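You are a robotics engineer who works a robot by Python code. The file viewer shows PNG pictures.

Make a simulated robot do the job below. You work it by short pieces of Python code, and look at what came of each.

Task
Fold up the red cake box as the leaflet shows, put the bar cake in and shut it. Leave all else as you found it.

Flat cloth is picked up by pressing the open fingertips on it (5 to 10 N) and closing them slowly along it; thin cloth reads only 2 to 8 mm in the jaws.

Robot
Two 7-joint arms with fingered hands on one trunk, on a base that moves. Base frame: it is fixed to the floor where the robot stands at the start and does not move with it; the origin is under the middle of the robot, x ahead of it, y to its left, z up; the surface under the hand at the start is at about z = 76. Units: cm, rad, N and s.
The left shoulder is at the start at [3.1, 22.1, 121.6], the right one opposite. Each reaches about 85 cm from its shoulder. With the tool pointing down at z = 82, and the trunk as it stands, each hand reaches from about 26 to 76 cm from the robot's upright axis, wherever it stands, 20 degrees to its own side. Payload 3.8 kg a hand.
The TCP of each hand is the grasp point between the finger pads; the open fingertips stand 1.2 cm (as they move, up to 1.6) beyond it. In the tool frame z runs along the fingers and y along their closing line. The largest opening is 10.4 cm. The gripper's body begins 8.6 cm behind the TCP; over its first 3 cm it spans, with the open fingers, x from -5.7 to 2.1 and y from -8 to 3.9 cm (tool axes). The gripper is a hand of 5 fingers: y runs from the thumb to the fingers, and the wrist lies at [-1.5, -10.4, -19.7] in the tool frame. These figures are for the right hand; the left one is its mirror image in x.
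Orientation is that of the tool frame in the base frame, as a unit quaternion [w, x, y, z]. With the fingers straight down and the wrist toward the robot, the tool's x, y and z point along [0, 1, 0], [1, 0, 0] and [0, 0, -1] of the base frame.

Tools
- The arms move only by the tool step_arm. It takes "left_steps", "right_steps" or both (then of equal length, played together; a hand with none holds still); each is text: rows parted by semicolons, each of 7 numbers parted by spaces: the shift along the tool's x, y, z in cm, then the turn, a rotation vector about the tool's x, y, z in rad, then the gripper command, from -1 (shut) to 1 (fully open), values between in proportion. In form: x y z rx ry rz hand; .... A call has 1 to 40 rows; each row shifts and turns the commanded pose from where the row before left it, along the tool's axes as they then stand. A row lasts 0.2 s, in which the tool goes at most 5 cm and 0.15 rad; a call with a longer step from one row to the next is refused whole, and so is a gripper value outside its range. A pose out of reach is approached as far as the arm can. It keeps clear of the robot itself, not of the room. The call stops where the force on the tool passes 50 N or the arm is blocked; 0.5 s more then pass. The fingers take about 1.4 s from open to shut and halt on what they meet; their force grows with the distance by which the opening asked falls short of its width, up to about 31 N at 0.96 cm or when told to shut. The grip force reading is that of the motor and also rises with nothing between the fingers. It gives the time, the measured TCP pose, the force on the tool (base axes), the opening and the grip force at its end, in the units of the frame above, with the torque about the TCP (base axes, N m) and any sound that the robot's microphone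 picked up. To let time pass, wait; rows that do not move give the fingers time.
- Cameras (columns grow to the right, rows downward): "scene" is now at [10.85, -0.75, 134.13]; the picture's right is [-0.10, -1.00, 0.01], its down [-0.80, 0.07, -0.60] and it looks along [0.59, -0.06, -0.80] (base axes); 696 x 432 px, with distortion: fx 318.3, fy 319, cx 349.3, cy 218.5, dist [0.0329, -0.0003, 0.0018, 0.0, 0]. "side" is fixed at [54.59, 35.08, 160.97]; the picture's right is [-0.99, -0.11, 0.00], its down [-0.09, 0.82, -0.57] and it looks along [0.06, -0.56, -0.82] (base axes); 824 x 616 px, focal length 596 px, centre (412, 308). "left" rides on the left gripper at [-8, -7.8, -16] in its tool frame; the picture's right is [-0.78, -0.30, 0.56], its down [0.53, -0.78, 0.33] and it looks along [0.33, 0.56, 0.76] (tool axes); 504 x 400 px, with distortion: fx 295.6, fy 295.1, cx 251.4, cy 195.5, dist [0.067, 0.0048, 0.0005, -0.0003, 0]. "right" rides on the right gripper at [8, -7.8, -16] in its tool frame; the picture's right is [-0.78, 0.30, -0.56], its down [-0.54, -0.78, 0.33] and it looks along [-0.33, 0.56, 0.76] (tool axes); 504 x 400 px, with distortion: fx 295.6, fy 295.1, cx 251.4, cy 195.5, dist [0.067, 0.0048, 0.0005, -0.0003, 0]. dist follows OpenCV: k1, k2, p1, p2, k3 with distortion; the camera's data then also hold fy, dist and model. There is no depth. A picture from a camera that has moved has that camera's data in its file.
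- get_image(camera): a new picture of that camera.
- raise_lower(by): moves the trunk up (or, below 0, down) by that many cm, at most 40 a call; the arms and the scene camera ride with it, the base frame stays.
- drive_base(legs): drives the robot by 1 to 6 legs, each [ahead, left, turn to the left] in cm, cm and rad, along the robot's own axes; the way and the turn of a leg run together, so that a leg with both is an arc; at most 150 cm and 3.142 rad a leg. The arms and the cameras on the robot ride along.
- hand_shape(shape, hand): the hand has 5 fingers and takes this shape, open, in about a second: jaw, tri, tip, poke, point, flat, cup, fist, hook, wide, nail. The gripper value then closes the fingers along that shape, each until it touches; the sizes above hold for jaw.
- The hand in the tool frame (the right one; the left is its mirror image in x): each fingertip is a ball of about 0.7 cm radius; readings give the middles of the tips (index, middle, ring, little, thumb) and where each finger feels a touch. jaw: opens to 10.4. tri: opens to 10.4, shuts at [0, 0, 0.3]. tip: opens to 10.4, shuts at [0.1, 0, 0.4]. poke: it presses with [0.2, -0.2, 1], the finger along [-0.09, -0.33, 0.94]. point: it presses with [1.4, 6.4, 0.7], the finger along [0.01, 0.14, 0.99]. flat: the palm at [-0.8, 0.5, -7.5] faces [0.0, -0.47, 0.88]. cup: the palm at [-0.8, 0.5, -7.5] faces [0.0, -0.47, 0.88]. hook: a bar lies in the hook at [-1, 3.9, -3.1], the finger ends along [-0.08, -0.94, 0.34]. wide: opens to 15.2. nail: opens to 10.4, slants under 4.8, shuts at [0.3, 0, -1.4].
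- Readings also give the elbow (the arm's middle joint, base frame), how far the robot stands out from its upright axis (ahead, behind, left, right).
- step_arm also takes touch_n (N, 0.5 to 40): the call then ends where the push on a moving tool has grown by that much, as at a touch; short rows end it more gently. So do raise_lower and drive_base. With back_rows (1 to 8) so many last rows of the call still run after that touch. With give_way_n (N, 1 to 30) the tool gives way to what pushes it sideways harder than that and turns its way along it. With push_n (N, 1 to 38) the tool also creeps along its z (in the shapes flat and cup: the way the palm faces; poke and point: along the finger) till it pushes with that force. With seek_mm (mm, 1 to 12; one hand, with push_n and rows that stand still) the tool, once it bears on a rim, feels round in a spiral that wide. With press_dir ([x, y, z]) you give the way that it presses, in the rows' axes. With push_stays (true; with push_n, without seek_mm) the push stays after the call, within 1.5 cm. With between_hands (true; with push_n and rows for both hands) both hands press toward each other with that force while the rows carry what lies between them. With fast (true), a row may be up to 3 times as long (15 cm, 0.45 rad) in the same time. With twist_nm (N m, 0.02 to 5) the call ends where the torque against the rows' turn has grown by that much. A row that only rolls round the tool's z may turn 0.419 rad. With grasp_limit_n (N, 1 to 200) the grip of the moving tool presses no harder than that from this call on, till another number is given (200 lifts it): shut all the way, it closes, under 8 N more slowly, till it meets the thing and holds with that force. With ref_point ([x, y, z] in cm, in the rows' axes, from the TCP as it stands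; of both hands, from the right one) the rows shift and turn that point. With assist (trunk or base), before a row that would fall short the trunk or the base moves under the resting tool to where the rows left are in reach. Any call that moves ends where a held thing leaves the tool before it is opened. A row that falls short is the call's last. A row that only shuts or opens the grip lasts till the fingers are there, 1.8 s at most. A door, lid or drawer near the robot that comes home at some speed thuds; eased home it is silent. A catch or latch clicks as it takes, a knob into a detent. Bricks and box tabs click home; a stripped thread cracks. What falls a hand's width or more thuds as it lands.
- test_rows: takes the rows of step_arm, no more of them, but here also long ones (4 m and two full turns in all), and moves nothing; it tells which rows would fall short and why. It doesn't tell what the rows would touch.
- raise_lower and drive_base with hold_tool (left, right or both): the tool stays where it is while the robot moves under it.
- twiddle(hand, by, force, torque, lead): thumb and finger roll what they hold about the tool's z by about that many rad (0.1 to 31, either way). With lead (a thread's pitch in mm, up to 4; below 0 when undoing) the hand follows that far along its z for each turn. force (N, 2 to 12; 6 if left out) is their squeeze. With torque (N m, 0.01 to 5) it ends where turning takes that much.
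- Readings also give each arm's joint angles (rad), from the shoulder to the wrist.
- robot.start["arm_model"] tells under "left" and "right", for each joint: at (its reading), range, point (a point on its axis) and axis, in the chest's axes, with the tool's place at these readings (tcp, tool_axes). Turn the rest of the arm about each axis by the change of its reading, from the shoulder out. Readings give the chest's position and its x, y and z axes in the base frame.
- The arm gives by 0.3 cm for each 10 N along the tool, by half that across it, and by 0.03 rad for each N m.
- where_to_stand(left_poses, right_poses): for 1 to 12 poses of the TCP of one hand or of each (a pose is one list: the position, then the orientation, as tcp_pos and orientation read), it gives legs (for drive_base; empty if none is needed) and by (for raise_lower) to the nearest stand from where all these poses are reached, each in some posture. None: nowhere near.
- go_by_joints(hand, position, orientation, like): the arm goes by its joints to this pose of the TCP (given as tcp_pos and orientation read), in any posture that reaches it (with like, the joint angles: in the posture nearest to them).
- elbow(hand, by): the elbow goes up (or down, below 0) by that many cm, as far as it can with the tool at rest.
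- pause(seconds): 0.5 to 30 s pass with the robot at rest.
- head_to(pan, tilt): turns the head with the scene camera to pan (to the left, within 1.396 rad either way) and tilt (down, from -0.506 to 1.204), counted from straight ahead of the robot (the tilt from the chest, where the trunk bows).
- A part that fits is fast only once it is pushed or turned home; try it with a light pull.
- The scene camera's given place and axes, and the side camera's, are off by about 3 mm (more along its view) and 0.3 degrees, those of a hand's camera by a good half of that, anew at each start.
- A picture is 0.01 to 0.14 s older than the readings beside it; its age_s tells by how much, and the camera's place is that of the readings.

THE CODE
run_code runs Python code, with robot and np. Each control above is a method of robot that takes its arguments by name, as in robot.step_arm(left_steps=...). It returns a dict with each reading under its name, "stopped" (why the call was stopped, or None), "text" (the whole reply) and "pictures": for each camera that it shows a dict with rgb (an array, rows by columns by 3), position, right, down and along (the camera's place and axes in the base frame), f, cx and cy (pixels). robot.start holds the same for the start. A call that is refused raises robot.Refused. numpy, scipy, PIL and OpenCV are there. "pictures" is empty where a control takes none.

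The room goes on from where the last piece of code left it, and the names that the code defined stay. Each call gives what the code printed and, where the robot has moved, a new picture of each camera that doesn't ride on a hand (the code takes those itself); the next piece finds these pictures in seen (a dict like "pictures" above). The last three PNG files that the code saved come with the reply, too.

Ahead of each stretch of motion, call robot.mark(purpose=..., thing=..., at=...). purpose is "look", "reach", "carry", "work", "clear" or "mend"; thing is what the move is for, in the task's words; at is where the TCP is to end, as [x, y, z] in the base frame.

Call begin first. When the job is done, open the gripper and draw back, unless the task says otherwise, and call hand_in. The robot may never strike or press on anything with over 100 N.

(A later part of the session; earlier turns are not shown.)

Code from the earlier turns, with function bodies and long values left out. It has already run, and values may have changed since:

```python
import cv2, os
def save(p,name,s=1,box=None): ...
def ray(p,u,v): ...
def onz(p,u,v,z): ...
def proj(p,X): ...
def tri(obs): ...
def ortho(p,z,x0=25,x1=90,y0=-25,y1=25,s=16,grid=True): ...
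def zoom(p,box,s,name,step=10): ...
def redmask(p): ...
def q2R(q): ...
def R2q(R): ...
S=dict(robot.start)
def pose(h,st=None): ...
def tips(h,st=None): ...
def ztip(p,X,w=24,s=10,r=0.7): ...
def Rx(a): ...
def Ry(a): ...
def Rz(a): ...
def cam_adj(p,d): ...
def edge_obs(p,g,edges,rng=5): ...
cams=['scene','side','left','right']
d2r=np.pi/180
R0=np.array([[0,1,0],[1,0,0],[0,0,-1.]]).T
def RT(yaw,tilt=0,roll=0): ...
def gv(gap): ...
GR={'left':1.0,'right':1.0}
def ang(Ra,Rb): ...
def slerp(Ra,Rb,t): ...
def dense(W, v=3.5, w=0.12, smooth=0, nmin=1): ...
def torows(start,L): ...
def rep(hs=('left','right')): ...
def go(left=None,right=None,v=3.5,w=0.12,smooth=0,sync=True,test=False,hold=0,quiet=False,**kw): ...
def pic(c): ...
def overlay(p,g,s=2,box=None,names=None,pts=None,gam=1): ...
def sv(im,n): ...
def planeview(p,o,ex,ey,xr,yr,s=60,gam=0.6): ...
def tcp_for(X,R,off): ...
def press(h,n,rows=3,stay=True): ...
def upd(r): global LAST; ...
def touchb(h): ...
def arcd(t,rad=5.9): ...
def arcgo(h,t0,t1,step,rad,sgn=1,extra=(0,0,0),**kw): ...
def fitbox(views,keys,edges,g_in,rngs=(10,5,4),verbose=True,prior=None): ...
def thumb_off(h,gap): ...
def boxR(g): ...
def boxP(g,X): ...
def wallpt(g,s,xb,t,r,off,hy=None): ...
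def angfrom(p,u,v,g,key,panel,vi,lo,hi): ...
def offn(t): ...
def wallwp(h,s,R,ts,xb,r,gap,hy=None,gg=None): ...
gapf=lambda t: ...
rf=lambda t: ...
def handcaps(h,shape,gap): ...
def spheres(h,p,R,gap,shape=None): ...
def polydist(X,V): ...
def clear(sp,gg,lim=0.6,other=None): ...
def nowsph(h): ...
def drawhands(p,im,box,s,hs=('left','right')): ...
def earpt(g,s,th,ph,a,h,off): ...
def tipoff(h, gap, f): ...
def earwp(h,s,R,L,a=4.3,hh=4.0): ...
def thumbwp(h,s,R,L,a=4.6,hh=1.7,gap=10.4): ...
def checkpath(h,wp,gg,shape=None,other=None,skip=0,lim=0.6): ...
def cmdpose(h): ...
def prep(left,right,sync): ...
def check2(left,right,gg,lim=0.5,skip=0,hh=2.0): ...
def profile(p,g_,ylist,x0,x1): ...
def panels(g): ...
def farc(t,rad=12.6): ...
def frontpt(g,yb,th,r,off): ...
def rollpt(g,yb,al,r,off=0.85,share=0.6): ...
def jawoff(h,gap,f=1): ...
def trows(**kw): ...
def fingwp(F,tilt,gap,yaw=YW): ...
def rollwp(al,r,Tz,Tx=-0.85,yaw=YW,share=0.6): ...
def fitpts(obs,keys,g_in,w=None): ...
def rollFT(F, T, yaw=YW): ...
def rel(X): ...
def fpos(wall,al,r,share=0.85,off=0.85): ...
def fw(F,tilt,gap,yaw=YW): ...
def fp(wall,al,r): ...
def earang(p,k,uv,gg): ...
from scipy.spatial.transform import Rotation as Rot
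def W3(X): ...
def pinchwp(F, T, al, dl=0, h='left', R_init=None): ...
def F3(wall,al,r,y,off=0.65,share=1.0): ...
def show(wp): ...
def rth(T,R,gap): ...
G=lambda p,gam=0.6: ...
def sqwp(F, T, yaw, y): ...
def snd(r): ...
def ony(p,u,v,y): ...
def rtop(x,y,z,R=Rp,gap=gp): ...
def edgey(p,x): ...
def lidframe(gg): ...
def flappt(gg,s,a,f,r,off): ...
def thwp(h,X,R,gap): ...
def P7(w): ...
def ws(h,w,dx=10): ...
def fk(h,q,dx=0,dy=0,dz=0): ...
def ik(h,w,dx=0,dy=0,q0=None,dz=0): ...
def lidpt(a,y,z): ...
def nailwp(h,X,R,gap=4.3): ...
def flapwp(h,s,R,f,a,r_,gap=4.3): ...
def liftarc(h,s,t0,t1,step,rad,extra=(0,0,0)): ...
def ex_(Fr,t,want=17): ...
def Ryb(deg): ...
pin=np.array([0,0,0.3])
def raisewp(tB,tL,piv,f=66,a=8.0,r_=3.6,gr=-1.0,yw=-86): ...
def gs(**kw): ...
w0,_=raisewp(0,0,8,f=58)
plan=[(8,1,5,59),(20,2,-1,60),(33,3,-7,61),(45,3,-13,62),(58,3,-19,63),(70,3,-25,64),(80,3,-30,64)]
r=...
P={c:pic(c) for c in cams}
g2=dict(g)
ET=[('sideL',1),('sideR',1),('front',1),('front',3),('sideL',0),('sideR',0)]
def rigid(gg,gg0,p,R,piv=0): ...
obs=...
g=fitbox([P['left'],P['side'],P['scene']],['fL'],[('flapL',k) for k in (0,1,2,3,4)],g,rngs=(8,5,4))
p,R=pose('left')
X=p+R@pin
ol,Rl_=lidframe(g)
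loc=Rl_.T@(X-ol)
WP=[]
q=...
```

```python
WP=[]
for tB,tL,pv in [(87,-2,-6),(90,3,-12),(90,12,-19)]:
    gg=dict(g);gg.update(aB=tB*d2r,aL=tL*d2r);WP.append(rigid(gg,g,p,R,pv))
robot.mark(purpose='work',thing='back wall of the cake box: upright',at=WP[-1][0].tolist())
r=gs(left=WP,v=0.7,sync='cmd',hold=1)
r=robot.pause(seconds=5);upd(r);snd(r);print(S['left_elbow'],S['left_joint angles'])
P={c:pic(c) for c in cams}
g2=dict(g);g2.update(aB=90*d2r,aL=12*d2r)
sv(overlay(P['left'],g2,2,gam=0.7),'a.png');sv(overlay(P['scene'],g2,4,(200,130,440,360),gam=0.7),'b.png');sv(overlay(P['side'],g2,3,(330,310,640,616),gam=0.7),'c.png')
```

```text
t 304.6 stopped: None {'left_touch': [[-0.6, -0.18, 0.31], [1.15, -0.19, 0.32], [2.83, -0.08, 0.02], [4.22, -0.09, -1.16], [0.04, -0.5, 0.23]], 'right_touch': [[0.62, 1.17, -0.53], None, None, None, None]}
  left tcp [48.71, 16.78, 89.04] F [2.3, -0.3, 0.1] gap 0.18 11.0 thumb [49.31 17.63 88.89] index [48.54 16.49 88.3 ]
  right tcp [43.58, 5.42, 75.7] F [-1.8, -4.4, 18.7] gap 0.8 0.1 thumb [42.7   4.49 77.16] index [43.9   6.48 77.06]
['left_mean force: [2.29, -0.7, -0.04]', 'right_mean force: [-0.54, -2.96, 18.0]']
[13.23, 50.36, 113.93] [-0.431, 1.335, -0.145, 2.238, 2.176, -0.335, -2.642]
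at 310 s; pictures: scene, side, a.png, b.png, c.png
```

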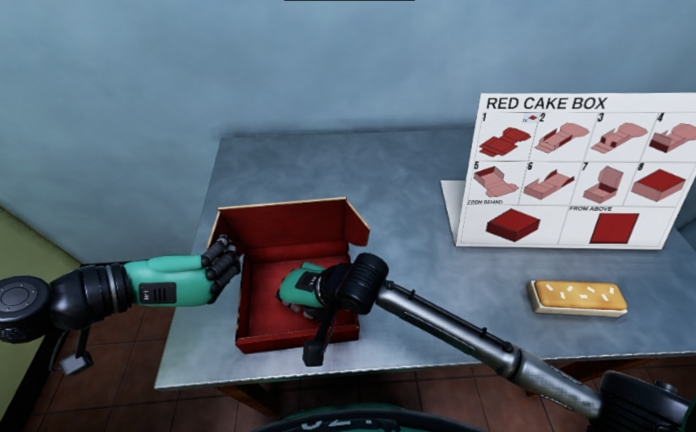

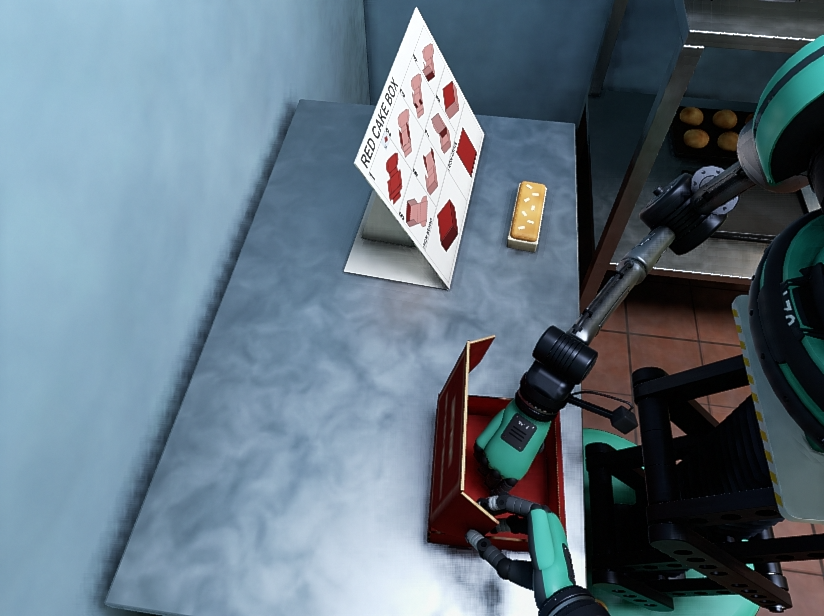

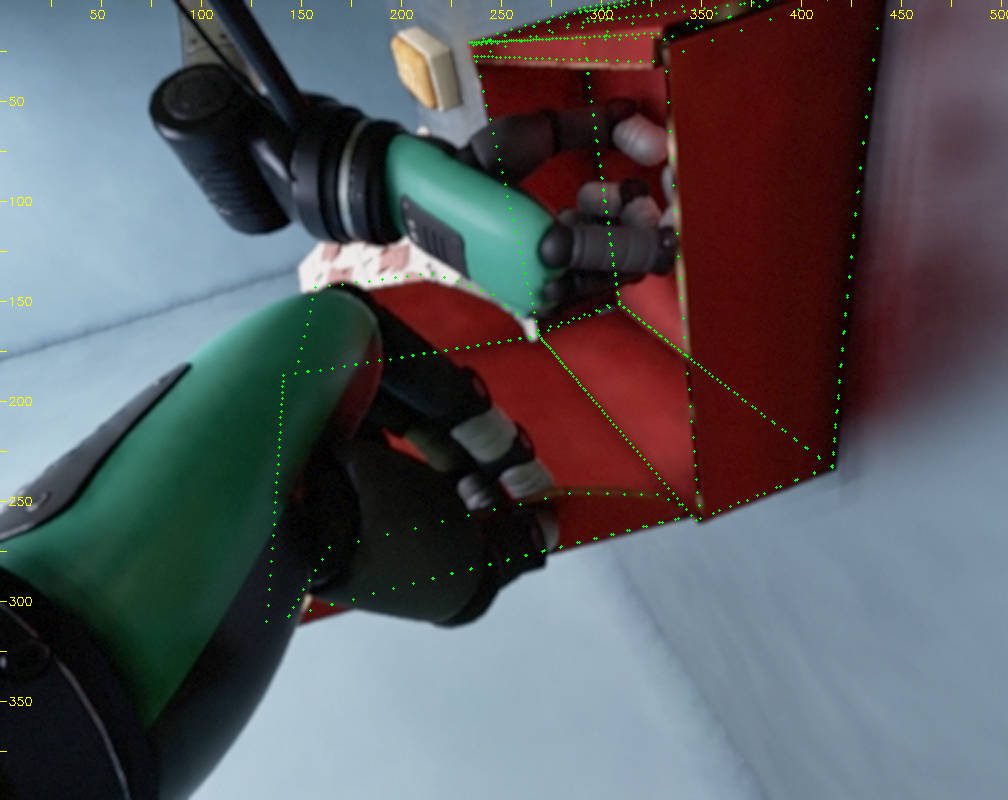

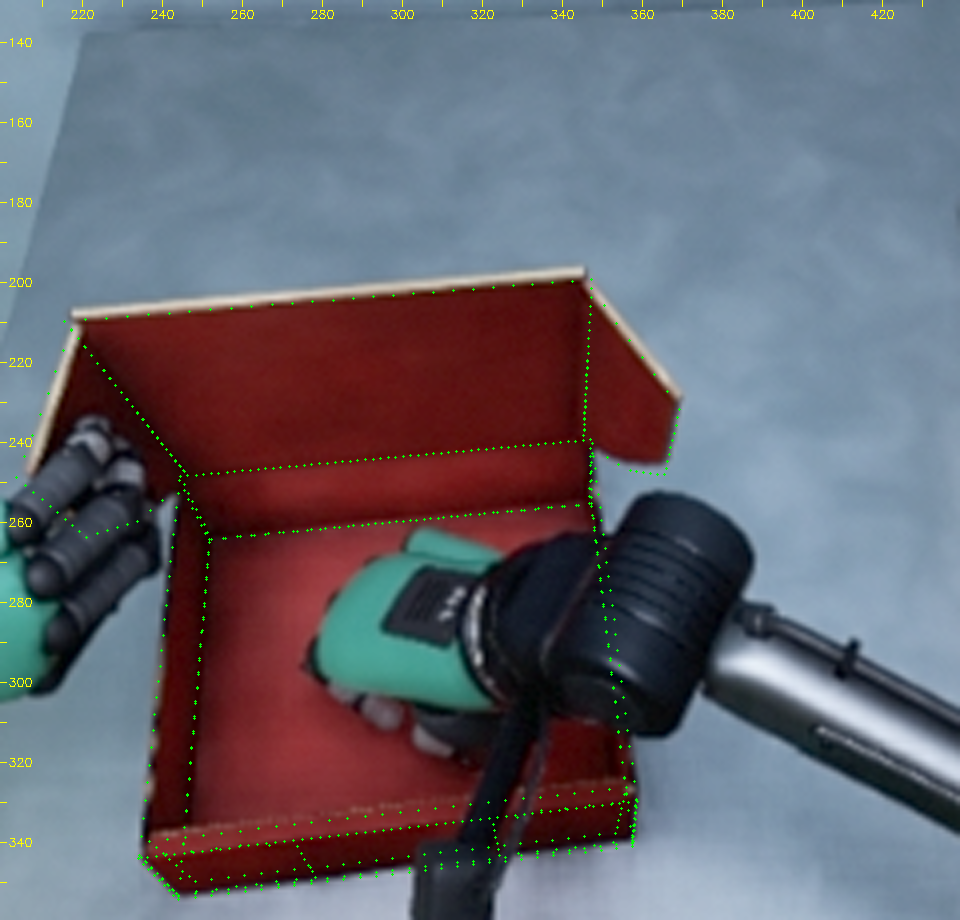

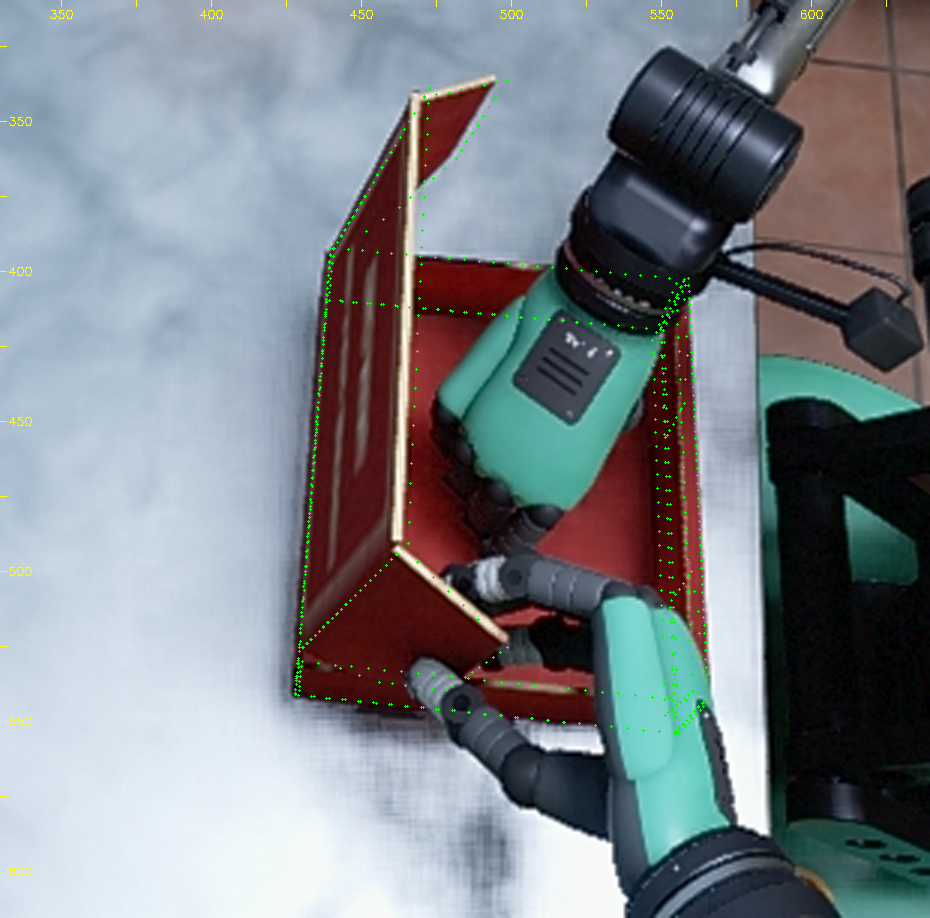

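```python
g=dict(g2);g['aL']=10.5*d2r
def closewp(h,gg,f,lag,a=11.5,r_=2.8,yi=6.3,mi=-0.85,ai=12.0,lean=18,toff=0.8):
    # thumb on the flap's outside, index behind the lid; lag: deg by which the hand trails the lid's turn; lean: outward lean of the hand
    s=1 if h=='left' else -1
    ol,Rl_=lidframe(gg)
    Tw=flappt(gg,s,a,f,r_,toff);Iw=ol+Rl_@[ai,s*yi,mi]
    zd=Rl_@(Ry(lag*d2r)@np.array([-np.cos(lean*d2r),-s*np.sin(lean*d2r),0]))
    d=Iw-Tw;L=np.linalg.norm(d);gap=np.sqrt(L*L-0.37)-1.45
    u=jawoff(h,gap,0)-jawoff(h,gap,3)
    R,_=Rot.align_vectors([d/L,zd],[u/np.linalg.norm(u),[0,0,1]],weights=[1000,1]);R=R.as_matrix()
    return (tcp_for(Tw,R,jawoff(h,gap,3)),R,gv(gap))
def seq(cx):
    out=[]
    for tB,tL,f,lag,ai in [(55,5,55,-10,12.6),(62,8,90,-8,12.4),(80,12,90,0,12),(90,25,90,12,11.2),(90,38,90,20,10.6),(90,50,90,28,10.0)]:
        gg=dict(g);gg.update(cx=cx,aB=tB*d2r,aL=tL*d2r,fL=f*d2r,fR=f*d2r);out.append((gg,{h:closewp(h,gg,f,lag,ai=ai) for h in('left','right')}))
    return out
for cx in (45.9,50):
    q={'left':[0.85,0.9,-0.73,1.5,1.38,-1.2,-0.5],'right':[0.84,0.23,-0.63,1.42,0.76,-1.4,-0.25]}
    for gg,W_ in seq(cx):
        for h in W_:
            w_=W_[h];q[h],e=ik(h,w_,q0=q[h]);pts=fk(h,q[h])[2]
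            print(cx,round(180-(gg['aB']+gg['aL'])/d2r),h[0],w_[0].round(1),'z',w_[1][:,2].round(2),'gap',round((w_[2]+1)*5.2,1),round(e,1),q[h].round(1),'elb',pts[3].round(0),'d',np.linalg.norm(pts[5]-pts[1]).round(0),clear(spheres(h,w_[0],w_[1],(w_[2]+1)*5.2,'jaw'),gg,0.4) if cx==50 else '')
        if cx==50: print('   ',clear(spheres('left',*W_['left'][:2],4,'jaw'),gg,-9,spheres('right',*W_['right'][:2],4,'jaw')))
```

```text
45.9 120 l [63.6 15.5 92. ] z [-0.4  -0.18 -0.9 ] gap 4.5 0.0 [ 1.   0.6 -0.8  1.2  1.6 -1.4 -0.4] elb [ 35.  37. 108.] d 54.0 
45.9 120 r [64.  -2.8 92. ] z [-0.41  0.17 -0.9 ] gap 4.5 0.0 [ 0.9  0.2 -0.5  1.2  1.1 -1.6 -0.4] elb [ 37. -26. 103.] d 55.0 
45.9 110 l [60.5 14.8 93.3] z [-0.29 -0.22 -0.93] gap 3.9 0.0 [ 0.8  0.8 -0.7  1.7  1.4 -1.2  0. ] elb [ 30.  42. 107.] d 46.0 
45.9 110 r [60.9 -2.2 93.3] z [-0.3   0.21 -0.93] gap 3.9 0.0 [ 0.7  0.2 -0.4  1.6  0.9 -1.5  0. ] elb [ 32. -28.  99.] d 47.0 
45.9 88 l [54.1 14.6 94.1] z [-0.04 -0.23 -0.97] gap 3.8 0.0 [ 0.5  1.1 -0.6  2.1  1.3 -0.9  0.1] elb [ 22.  47. 110.] d 35.0 
45.9 88 r [54.5 -2.4 94.1] z [-0.05  0.23 -0.97] gap 3.8 0.0 [ 0.4  0.3 -0.4  2.1  0.7 -1.4  0. ] elb [ 25. -31.  96.] d 37.0 
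45.9 65 l [48.7 14.5 92.4] z [ 0.14 -0.22 -0.96] gap 3.8 0.0 [ 0.2  1.4 -0.6  2.4  0.9 -0.5  0.4] elb [ 17.  50. 115.] d 29.0 
45.9 65 r [49.1 -2.5 92.4] z [ 0.13  0.23 -0.96] gap 3.8 0.0 [ 0.1  0.5 -0.4  2.3  0.5 -1.2  0. ] elb [ 17. -34.  95.] d 30.0 
45.9 52 l [46.8 14.4 90.7] z [ 0.22 -0.21 -0.95] gap 3.9 0.0 [-0.   1.4 -0.5  2.4  0.5 -0.4  0.7] elb [ 16.  51. 116.] d 27.0 
45.9 52 r [47.2 -2.5 90.7] z [ 0.21  0.22 -0.95] gap 3.9 0.0 [-0.1  0.5 -0.5  2.4  0.4 -1.  -0. ] elb [ 13. -35.  95.] d 28.0 
45.9 40 l [45.5 14.4 88.7] z [ 0.28 -0.22 -0.93] gap 4.0 0.0 [-0.3  1.4 -0.3  2.5  0.2 -0.4  0.8] elb [ 14.  50. 114.] d 27.0 
45.9 40 r [45.8 -2.6 88.7] z [ 0.27  0.23 -0.93] gap 4.0 0.0 [-0.2  0.5 -0.5  2.4  0.3 -0.9 -0. ] elb [ 10. -35.  96.] d 28.0 
50 120 l [67.7 15.5 92. ] z [-0.4  -0.18 -0.9 ] gap 4.5 0.0 [ 1.1  0.5 -0.8  0.9  1.5 -1.5 -0.6] elb [ 38.  33. 109.] d 58.0 {'index-lid': -0.25, 'thumb-flapL': -0.06}
50 120 r [68.1 -2.8 92. ] z [-0.41  0.17 -0.9 ] gap 4.5 0.0 [ 1.1  0.1 -0.4  0.8  1.1 -1.5 -0.5] elb [ 40. -23. 107.] d 59.0 {'index-lid': -0.25, 'thumb-flapR': -0.06}
    {'HH index-index': 10.7}
50 110 l [64.6 14.8 93.3] z [-0.29 -0.22 -0.93] gap 3.9 0.0 [ 0.9  0.7 -0.7  1.5  1.4 -1.3 -0.1] elb [ 33.  39. 107.] d 50.0 {'index-lid': 0.06, 'thumb-flapL': -0.08}
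50 110 r [65.  -2.2 93.3] z [-0.3   0.21 -0.93] gap 3.9 0.0 [ 0.8  0.2 -0.4  1.4  0.9 -1.5 -0.1] elb [ 35. -26. 101.] d 51.0 {'index-lid': 0.06, 'thumb-flapR': -0.08}
    {'HH index-index': 10.7}
50 88 l [58.2 14.6 94.1] z [-0.04 -0.23 -0.97] gap 3.8 0.0 [ 0.6  1.  -0.6  2.   1.3 -1.   0. ] elb [ 25.  45. 107.] d 39.0 {'index-lid': 0.03, 'thumb-flapL': -0.08}
50 88 r [58.6 -2.4 94.1] z [-0.05  0.23 -0.97] gap 3.8 0.0 [ 0.5  0.3 -0.4  1.9  0.8 -1.4 -0. ] elb [ 28. -29.  97.] d 41.0 {'index-lid': 0.03, 'thumb-flapR': -0.08}
    {'HH index-index': 10.7}
50 65 l [52.8 14.5 92.4] z [ 0.14 -0.22 -0.96] gap 3.8 0.0 [ 0.3  1.2 -0.5  2.3  1.  -0.7  0.2] elb [ 19.  49. 110.] d 32.0 {'index-lid': -0.0, 'thumb-flapL': -0.08}
50 65 r [53.2 -2.5 92.4] z [ 0.13  0.23 -0.96] gap 3.8 0.0 [ 0.2  0.4 -0.4  2.2  0.6 -1.2 -0. ] elb [ 20. -32.  95.] d 34.0 {'index-lid': -0.0, 'thumb-flapR': -0.08}
    {'HH index-index': 10.7}
50 52 l [50.9 14.4 90.7] z [ 0.22 -0.21 -0.95] gap 3.9 0.0 [ 0.1  1.2 -0.4  2.3  0.8 -0.5  0.3] elb [ 17.  49. 110.] d 30.0 {'index-lid': -0.02, 'thumb-flapL': -0.08}
50 52 r [51.3 -2.5 90.7] z [ 0.21  0.22 -0.95] gap 3.9 0.0 [ 0.1  0.4 -0.4  2.3  0.5 -1.1 -0.1] elb [ 16. -33.  94.] d 32.0 {'index-lid': -0.02, 'thumb-flapR': -0.08}
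    {'HH index-index': 10.7}
50 40 l [49.6 14.4 88.7] z [ 0.28 -0.22 -0.93] gap 4.0 0.0 [-0.2  1.2 -0.3  2.3  0.6 -0.5  0.3] elb [ 14.  48. 109.] d 30.0 {'index-lid': -0.03, 'thumb-flapL': -0.08}
50 40 r [49.9 -2.6 88.7] z [ 0.27  0.23 -0.93] gap 4.0 0.0 [-0.1  0.4 -0.4  2.3  0.4 -0.9 -0.1] elb [ 13. -33.  94.] d 31.0 {'index-lid': -0.03, 'thumb-flapR': -0.08}
    {'HH index-index': 10.8}
at 310 s; pictures: none, as the robot has not moved
```

```python
sv(zoom(G(P['scene'],0.9),(515,265,640,330),8,None),'a.png')
sv(zoom(G(P['side'],0.9),(495,172,560,262),10,None),'b.png')
```

```text
at 310 s; pictures: a.png, b.png
```

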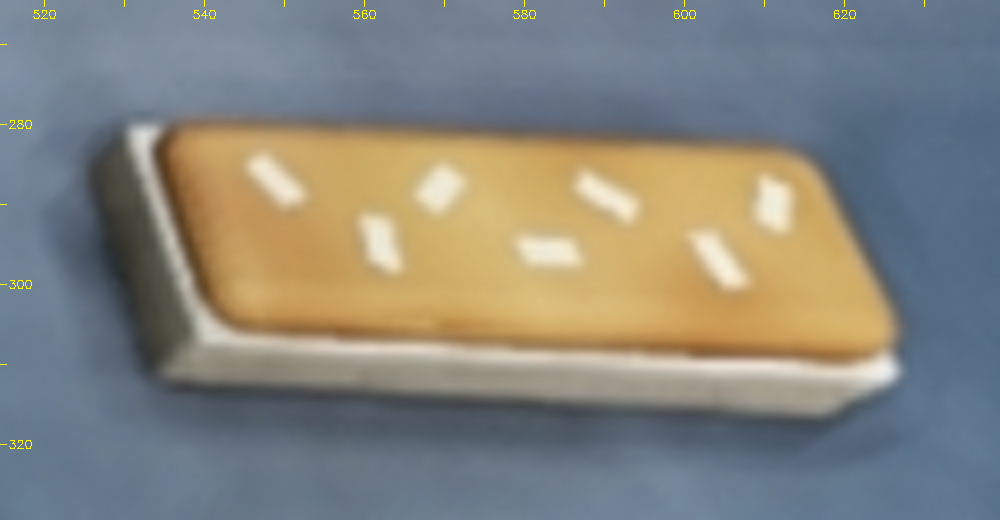

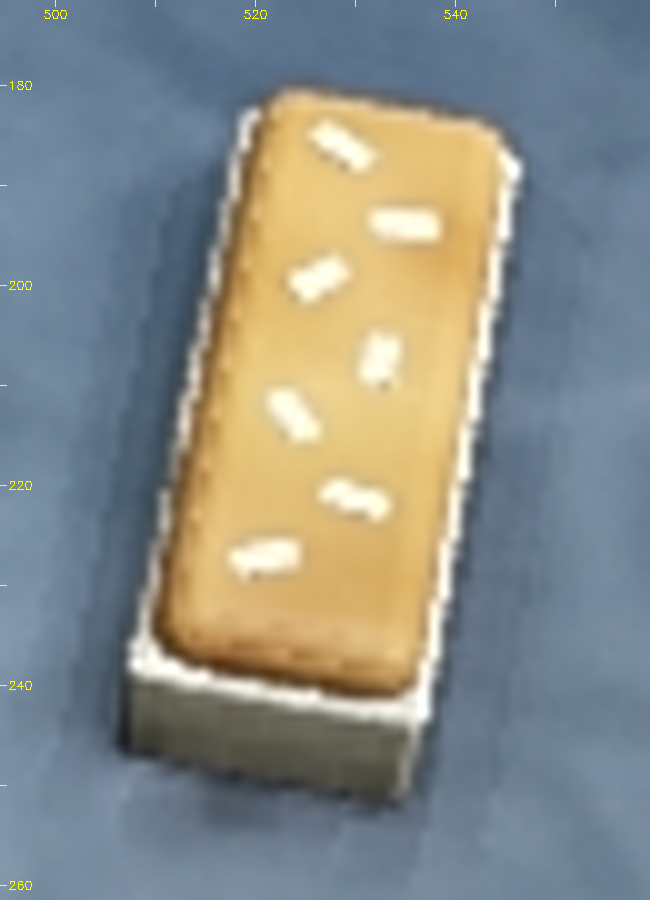

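```python
pts={'far-left rim':((530.5,280.5),(507.3,238.3)),'near-left rim':((539,307.3),(537.2,243.3)),'near-right rim':((627,311),(546.5,187.5)),'far-left foot':((525.5,286.5),(506.3,246.3)),'near-left foot':((534,311.8),(534.8,251.5)),
'alm1':((549,287),(521,227)),'alm4':((583,296),(532.5,207.3)),'alm7':((611,290),(528.7,186.2))}
C={}
for k,(a,b) in pts.items():
    X,e=tri([(P['scene'],*a),(P['side'],*b)]);C[k]=X;print(k,X.round(2),np.round(e,1))
u=C['near-right rim']-C['near-left rim'];v=C['far-left rim']-C['near-left rim']
cake_c=(C['near-right rim']+C['far-left rim'])/2;cake_yaw=np.degrees(np.arctan2(u[0],-u[1]))
print('len',np.linalg.norm(u).round(2),'wid',np.linalg.norm(v).round(2),'centre',cake_c.round(2),'yaw',cake_yaw.round(1),np.degrees(np.arctan2(v[1],v[0])).round(1))
```

```text
far-left rim [ 45.32 -37.5   78.4 ] [0.1 0.1]
near-left rim [ 40.02 -36.43  78.96] [0.3 0.3]
near-right rim [ 38.29 -50.98  78.93] [0.9 0.7]
far-left foot [ 45.19 -37.58  76.04] [0.2 0.2]
near-left foot [ 40.05 -36.65  76.51] [0.2 0.2]
alm1 [ 43.13 -39.11  80.02] [0.2 0.2]
alm4 [ 41.09 -44.25  79.98] [0.1 0.1]
alm7 [ 41.84 -49.72  79.96] [0.2 0.2]
len 14.66 wid 5.43 centre [ 41.8  -44.24  78.67] yaw -6.8 -11.4
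at 310 s; pictures: none, as the robot has not moved
```

```python
p,R=pose('left');WP=[]
for tB,tL,pv in [(86,5,7),(76,4,14),(66,4,20)]:
    gg=dict(g);gg.update(aB=tB*d2r,aL=tL*d2r);WP.append(rigid(gg,g,p,R,pv))
pe,Re,_=WP[-1]
WP2=[(pe+[0.3,0,0],Re,gv(3.5)),(pe-Re[:,2]*3.6+[0,0.6,0],Re,gv(4.5))]
print(trows(left=WP+WP2,v=1.5))
robot.mark(purpose='clear',thing='left lid flap: ease the lid back and let go',at=WP2[-1][0].tolist())
r=gs(left=WP,v=1.5,sync='cmd',quiet=True)
r=gs(left=WP2,v=1.5,sync='cmd',grasp_limit_n=200)
pr,Rr_=pose('right')
robot.mark(purpose='carry',thing='cake box: back from the table edge',at=(pr+[2.9,0,0]).tolist())
r=gs(right=[(pr+[2.9,0,0],Rr_,GR['right'])],v=0.6,push_n=18,hold=1)
P={c:pic(c) for c in cams}
g2=dict(g);g2.update(cx=g['cx']+2.7,aB=55*d2r,aL=3*d2r,fL=54*d2r,fR=54*d2r)
g2=fitbox([P['scene'],P['side']],['cx','cy','yaw'],ET,g2,rngs=(14,8,5))
sv(overlay(P['scene'],g2,4,(200,100,440,360),gam=0.7),'b.png');sv(overlay(P['side'],g2,3,(300,310,610,616),gam=0.7),'c.png')
```

```text
12 rows: every row is in reach
t 313.0 stopped: None {'right_touch': [[0.55, 1.22, -0.73], None, None, None, None]}
  left tcp [52.77, 18.95, 92.33] F [-0.1, 0.7, 0.1] gap 4.43 0.1 thumb [54.03 21.58 91.77] index [51.61 16.1  92.08]
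  right tcp [43.56, 5.56, 75.6] F [-1.3, -2.0, 17.2] gap 0.83 0.0 thumb [42.68  4.63 77.06] index [43.88  6.6  77.02]
t 314.6 stopped: None {'right_touch': [[0.53, 1.33, -0.65], None, None, None, [-0.05, -0.73, -0.68]]}
  left tcp [52.76, 18.97, 92.33] F [0.1, 0.8, -0.1] gap 4.47 0.0 thumb [54.02 21.6  91.77] index [51.6  16.12 92.08]
  right tcp [46.27, 5.76, 75.74] F [-3.6, -0.2, 18.6] gap 0.76 0.1 thumb [45.44  5.02 77.23] index [46.64  6.94 77.17]
fit 0.2 [1, 6] {'cx': 48.32, 'cy': 6.3, 'yaw': 1.38}
at 315 s; pictures: scene, side, b.png, c.png
```

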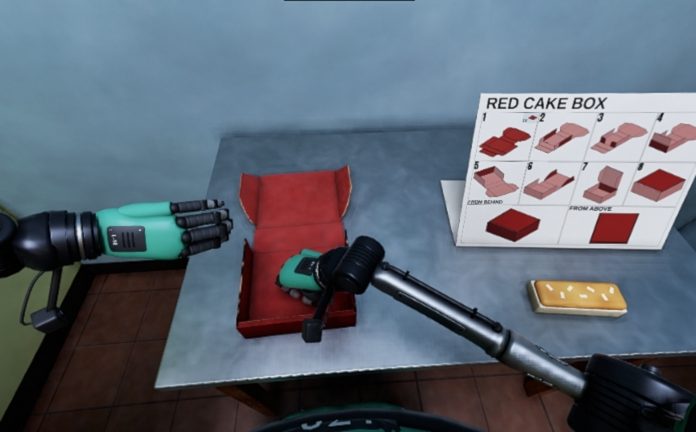

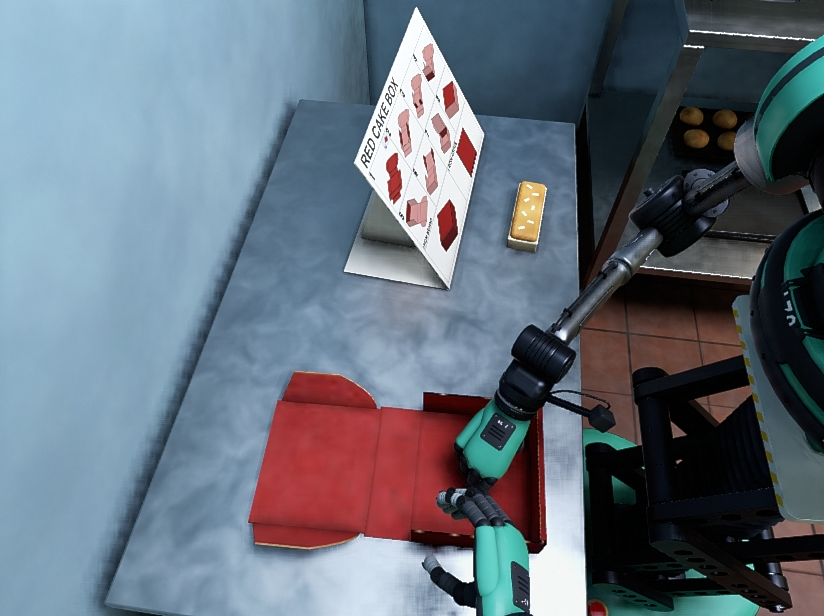

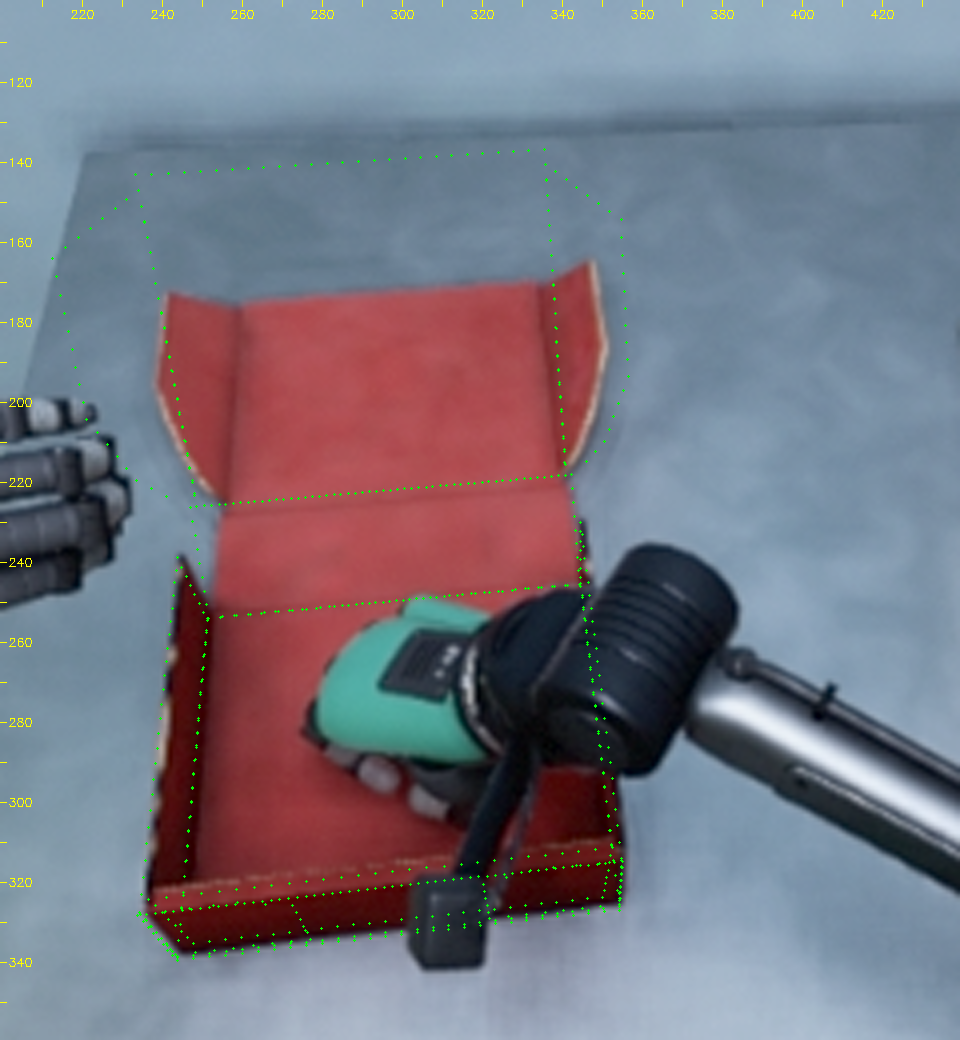

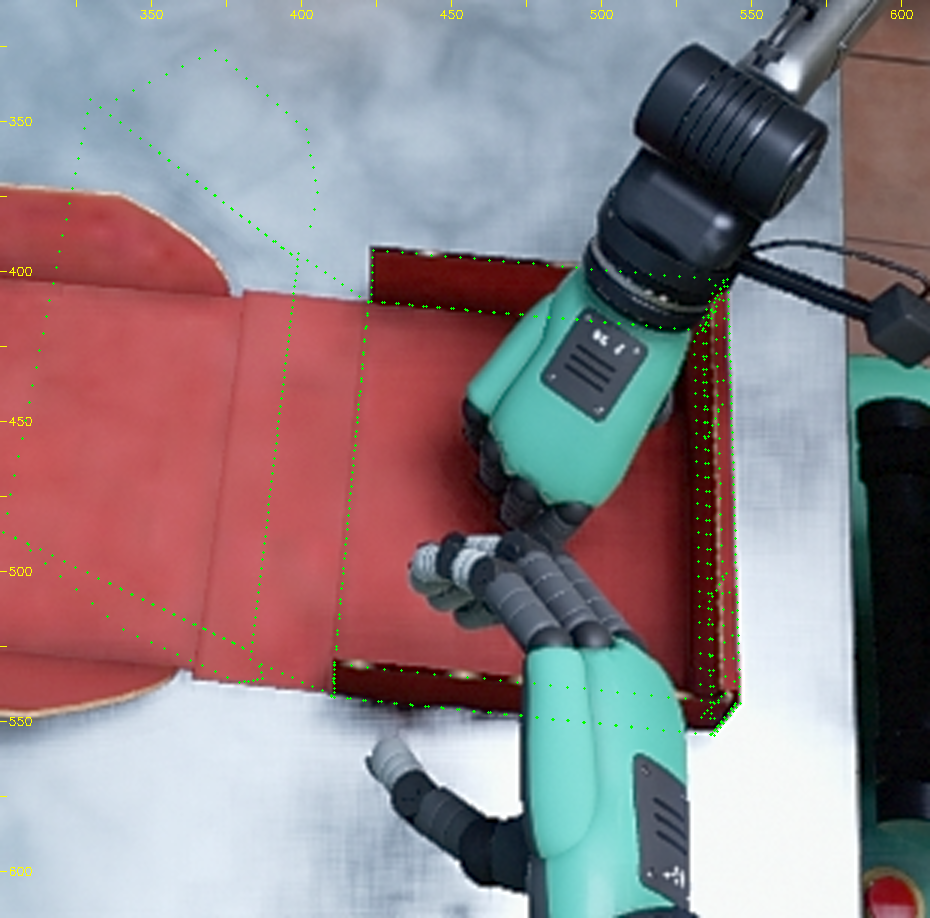

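```python
g2.update(aB=5*d2r,aL=-5*d2r)
EF2=[('back',0),('back',2),('lid',1),('sideL',1),('sideR',1)]+[(n,k) for n in('flapL','flapR') for k in (2,3,4)]
g2=fitbox([P['scene'],P['side'],P['left'],P['right']],['cx','cy','yaw','aB','aL','fL','fR'],EF2,g2,rngs=(12,8,5,4))
sv(overlay(P['scene'],g2,4,(200,140,440,360),gam=0.7),'b.png');sv(overlay(P['side'],g2,3,(240,350,570,580),gam=0.7),'c.png');sv(overlay(P['left'],g2,2,gam=0.7),'a.png')
```

```text
fit 50.8 [71, 72, 48, 29] {'cx': 48.47, 'cy': 6.16, 'yaw': 1.63, 'aB': 1.08, 'aL': -1.41, 'fL': 48.93, 'fR': 54.08}
at 315 s; pictures: b.png, c.png, a.png
```

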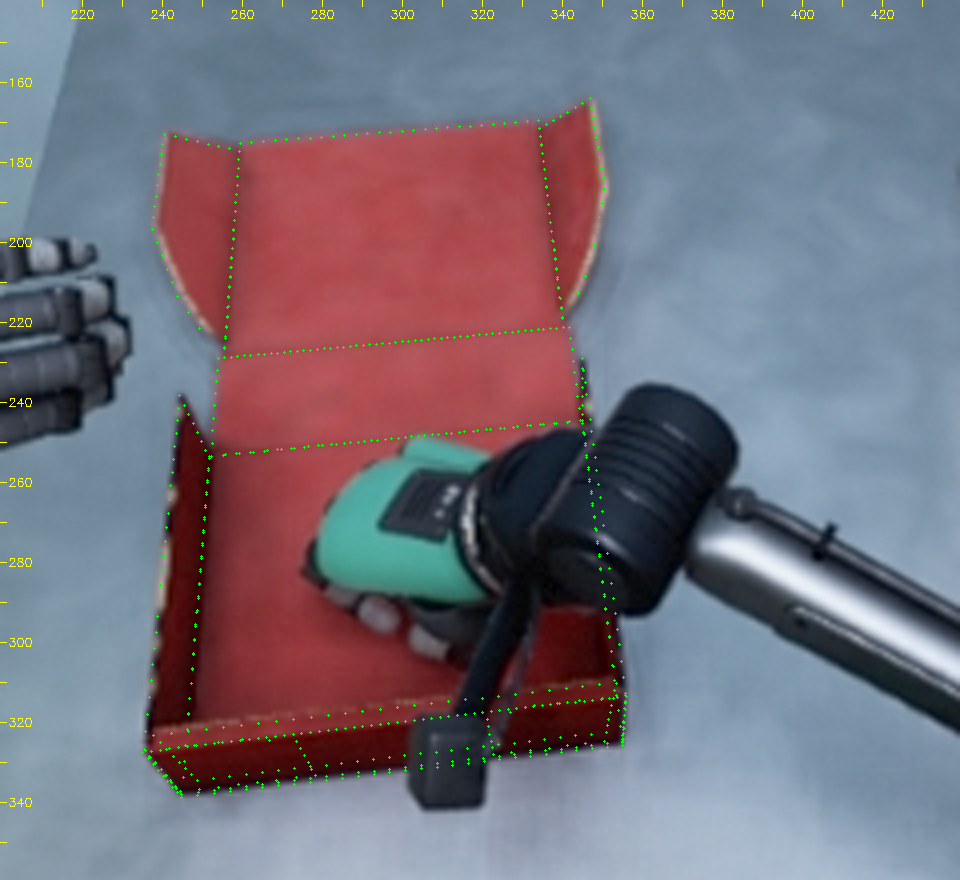

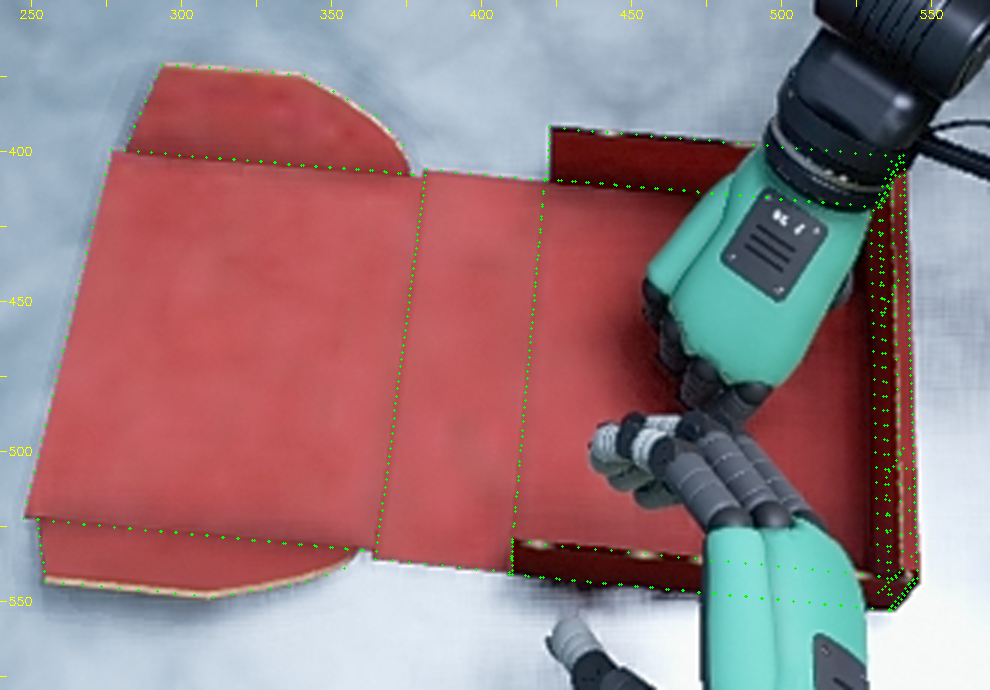

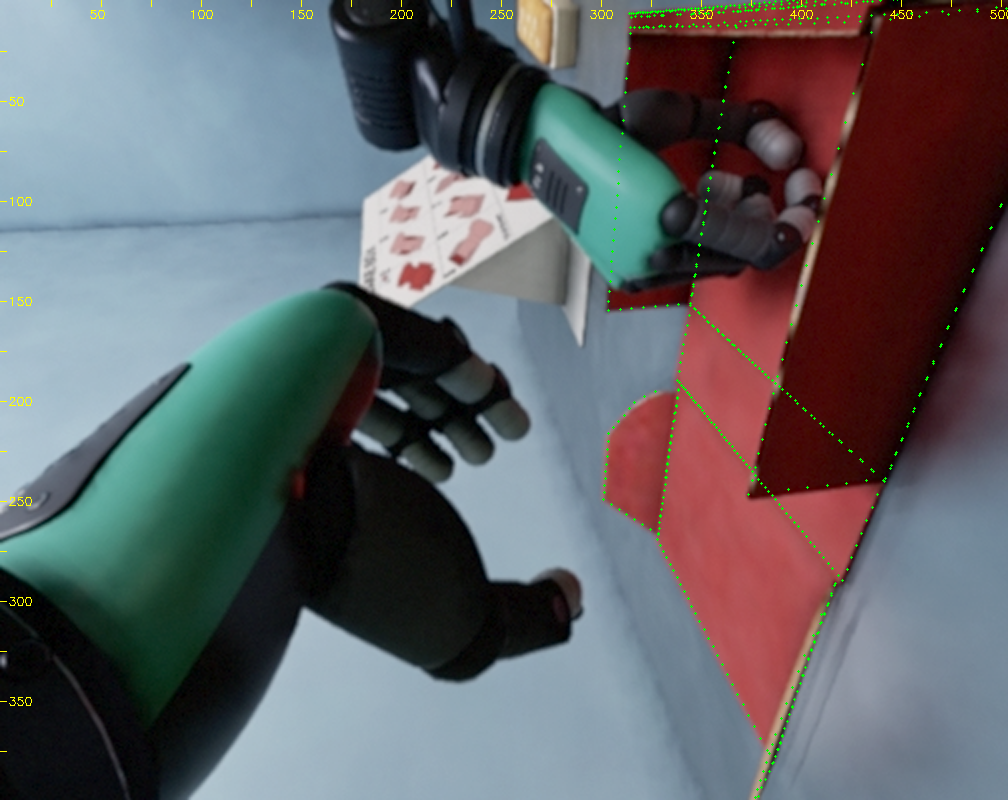

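```python
g=dict(g2)
ps=pic('side');pc=pic('scene');pl=pic('left')
from PIL import Image
Image.fromarray(ps['rgb']).save('/tmp/a.png');Image.fromarray(pc['rgb']).resize((1392,864)).save('/tmp/b.png');Image.fromarray(pl['rgb']).save('/tmp/c.png')
print(S['text'])
```

```text
time_s: 314.6
left_tcp_pos: [52.76, 18.97, 92.33]
left_orientation: [0.145, 0.886, -0.134, 0.419]
left_ft_force: [0.1, 0.8, -0.1]
left_torque: [0.02, -0.05, -0.01]
left_finger_gap: 4.47
left_gripper_force: 0.0
left_shape: jaw
left_fingertips: [[-0.57, 3.01, 0.39], [1.09, 2.96, 0.42], [2.75, 2.97, 0.06], [4.27, 3.23, -1.21], [0.03, -2.96, 0.26]]
left_joint angles: [-0.134, 1.302, -0.215, 2.072, 2.313, -0.621, -2.412]
left_elbow: [15.07, 50.03, 112.81]
right_tcp_pos: [46.27, 5.76, 75.74]
right_orientation: [-0.003, 0.275, 0.961, 0.003]
right_ft_force: [-3.6, -0.2, 18.6]
right_torque: [0.26, -0.08, 0.05]
right_finger_gap: 0.76
right_gripper_force: 0.1
right_shape: nail
right_fingertips: [[0.32, 1.2, -1.42], [-0.93, -0.32, -4.73], [-2.61, -0.71, -5.42], [-3.59, -0.86, -6.22], [0.33, -1.06, -1.49]]
right_touch: [[0.53, 1.33, -0.65], -, -, -, [-0.05, -0.73, -0.68]]
right_joint angles: [0.318, 0.374, -0.937, 1.836, 0.457, -1.021, -0.052]
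right_elbow: [22.88, -30.83, 94.86]
right joints allow a turn about the tool's z of: [1.047, -2.443]
trunk travel left (down, up): [-29.0, 16.7]
robot x, y, heading: [10.71, 0.15, 0.004]
stands out: [44.3, 35.4, 57.5, 37.6]
chest position: [9.99, -0.1, 121.83]
chest axes: [[0.9973, -0.0001, -0.0733], [0.0001, 1.0, 0.0003], [0.0733, -0.0003, 0.9973]]
head pan, tilt: [-0.098, 0.859]
at 315 s; pictures: a.png, b.png, c.png
```

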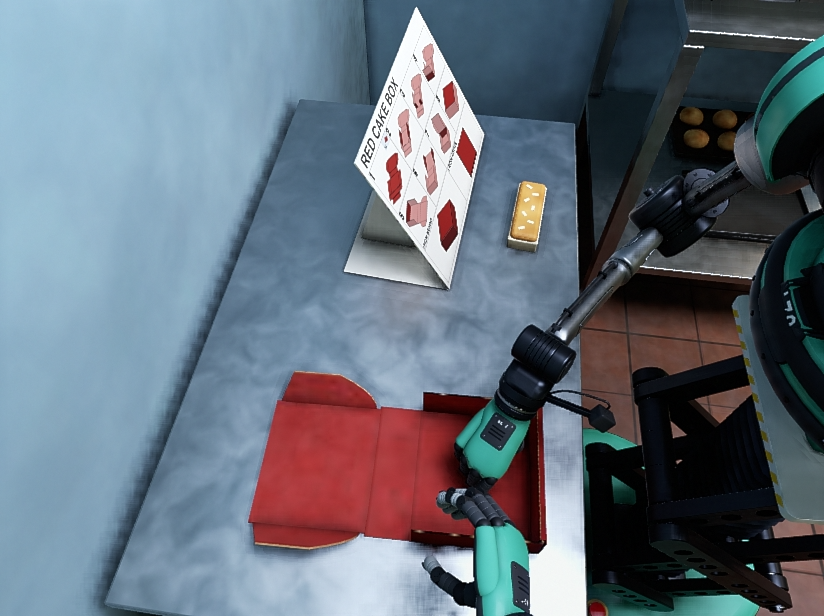

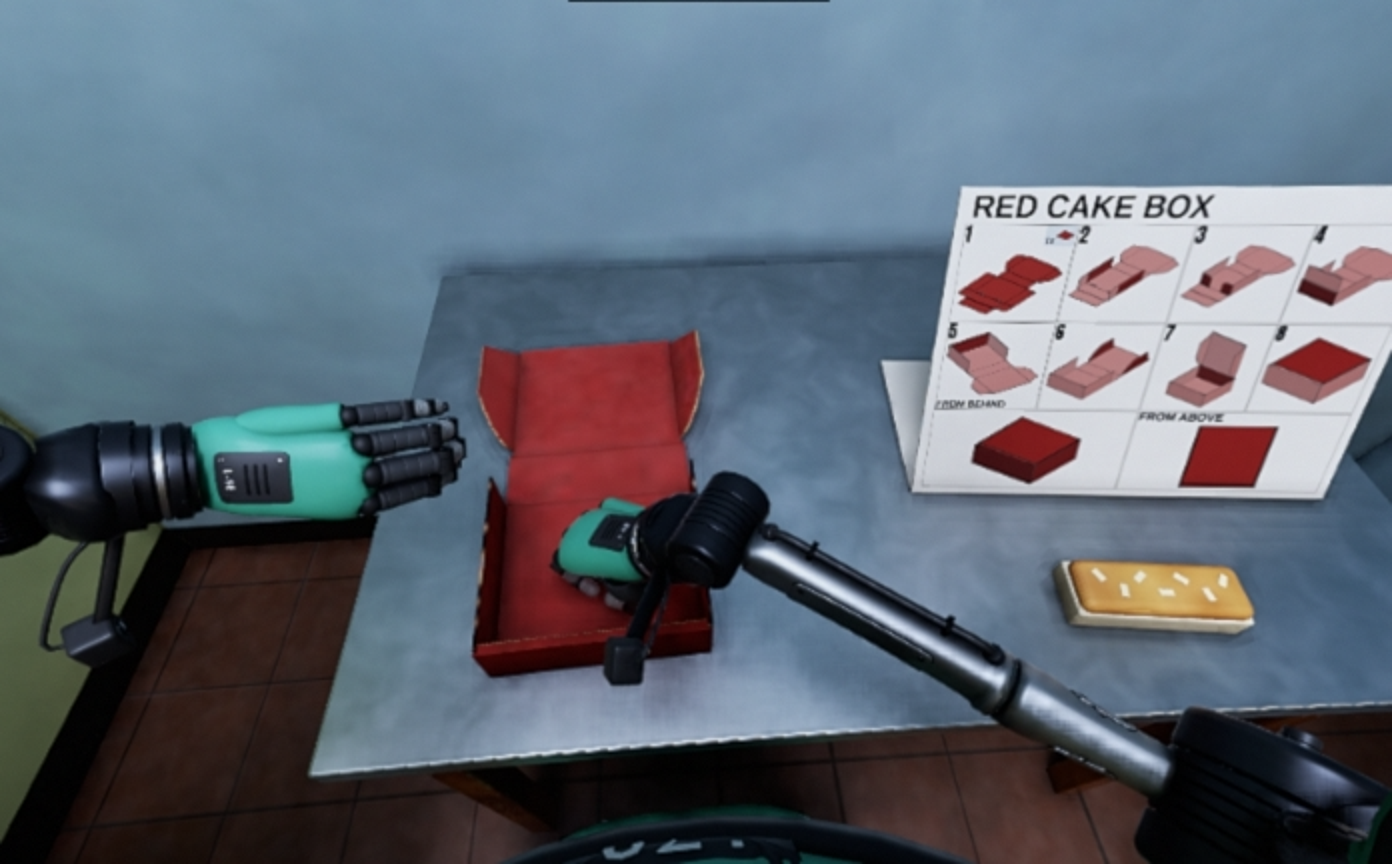

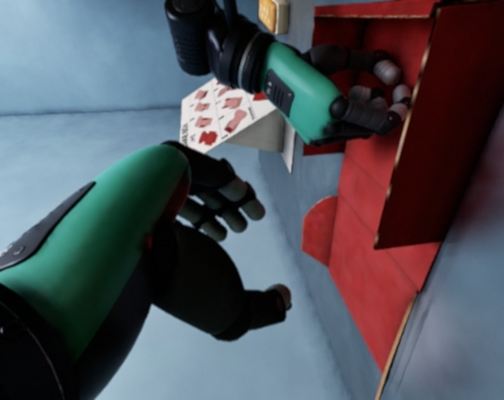

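```python
def cakepts(c,yaw,z,L=14.7,Wd=5.4):
    R=Rz(yaw*d2r);return np.array([np.r_[c,z]+R@[a*Wd/2,b*L/2,0] for a,b in[(1,1),(1,-1),(-1,-1),(-1,1)]])
def drawpoly(im,p,V,box,s,col=(0,255,0)):
    f=lambda X:tuple(((proj(p,X)-box[:2]+0.5)*s).round().astype(int).tolist())
    for i in range(len(V)):
        for t in np.linspace(0,1,15): cv2.circle(im,f(V[i]+t*(V[(i+1)%len(V)]-V[i])),1,col,-1)
b1=(490,170,570,265);b2=(515,265,645,330)
i1=zoom(ps,b1,8,None);i2=zoom(pc,b2,8,None)
for im,p,b in((i1,ps,b1),(i2,pc,b2)):
    drawpoly(im,p,cakepts([41.8,-44.2],-7.5,78.7),b,8);drawpoly(im,p,cakepts([41.8,-44.2],-7.5,76.1),b,8,(255,0,0))
sv(i1,'/tmp/a.png');sv(i2,'/tmp/b.png')
print(R0)
wp=[(np.array([46.27,5.76,82.]),RT(58),GR['right']),(np.array([45.5,2,88.]),RT(50),GR['right']),(np.array([42.5,-20,90.]),RT(20),GR['right']),(np.array([41.8,-43.,87.]),RT(-7.5),GR['right'])]
print(trows(right=wp,v=4.5,w=0.13))
for w in wp[1:]+[(np.array([41.8,-44.2,78.1]),RT(-7.5),1)]:
    q,e=ik('right',w);print(q.round(2),round(e,2))
```

```text
[[ 0.  1.  0.]
 [ 1.  0.  0.]
 [ 0.  0. -1.]]
15 rows: right hand would fall short: row 8, 9 (row 8: joint 4 at its end (1 is at the shoulder); short by 2.3 cm and 0.052 rad; another posture of the arm reaches the last pose; with assist the robot looks for a place from which the rows are in reach)
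[ 0.34  0.44 -0.81  2.22  0.45 -1.38  0.16] 0.0
[ 1.29  1.51 -1.72  2.46  0.76 -0.81  0.86] 2.91
[-0.45  0.27  0.71  2.3   0.69 -1.33 -0.18] 0.0
[-0.56  0.35  0.57  2.07  0.69 -0.99 -0.18] 0.0
at 315 s; pictures: scene, side, a.png, b.png
```

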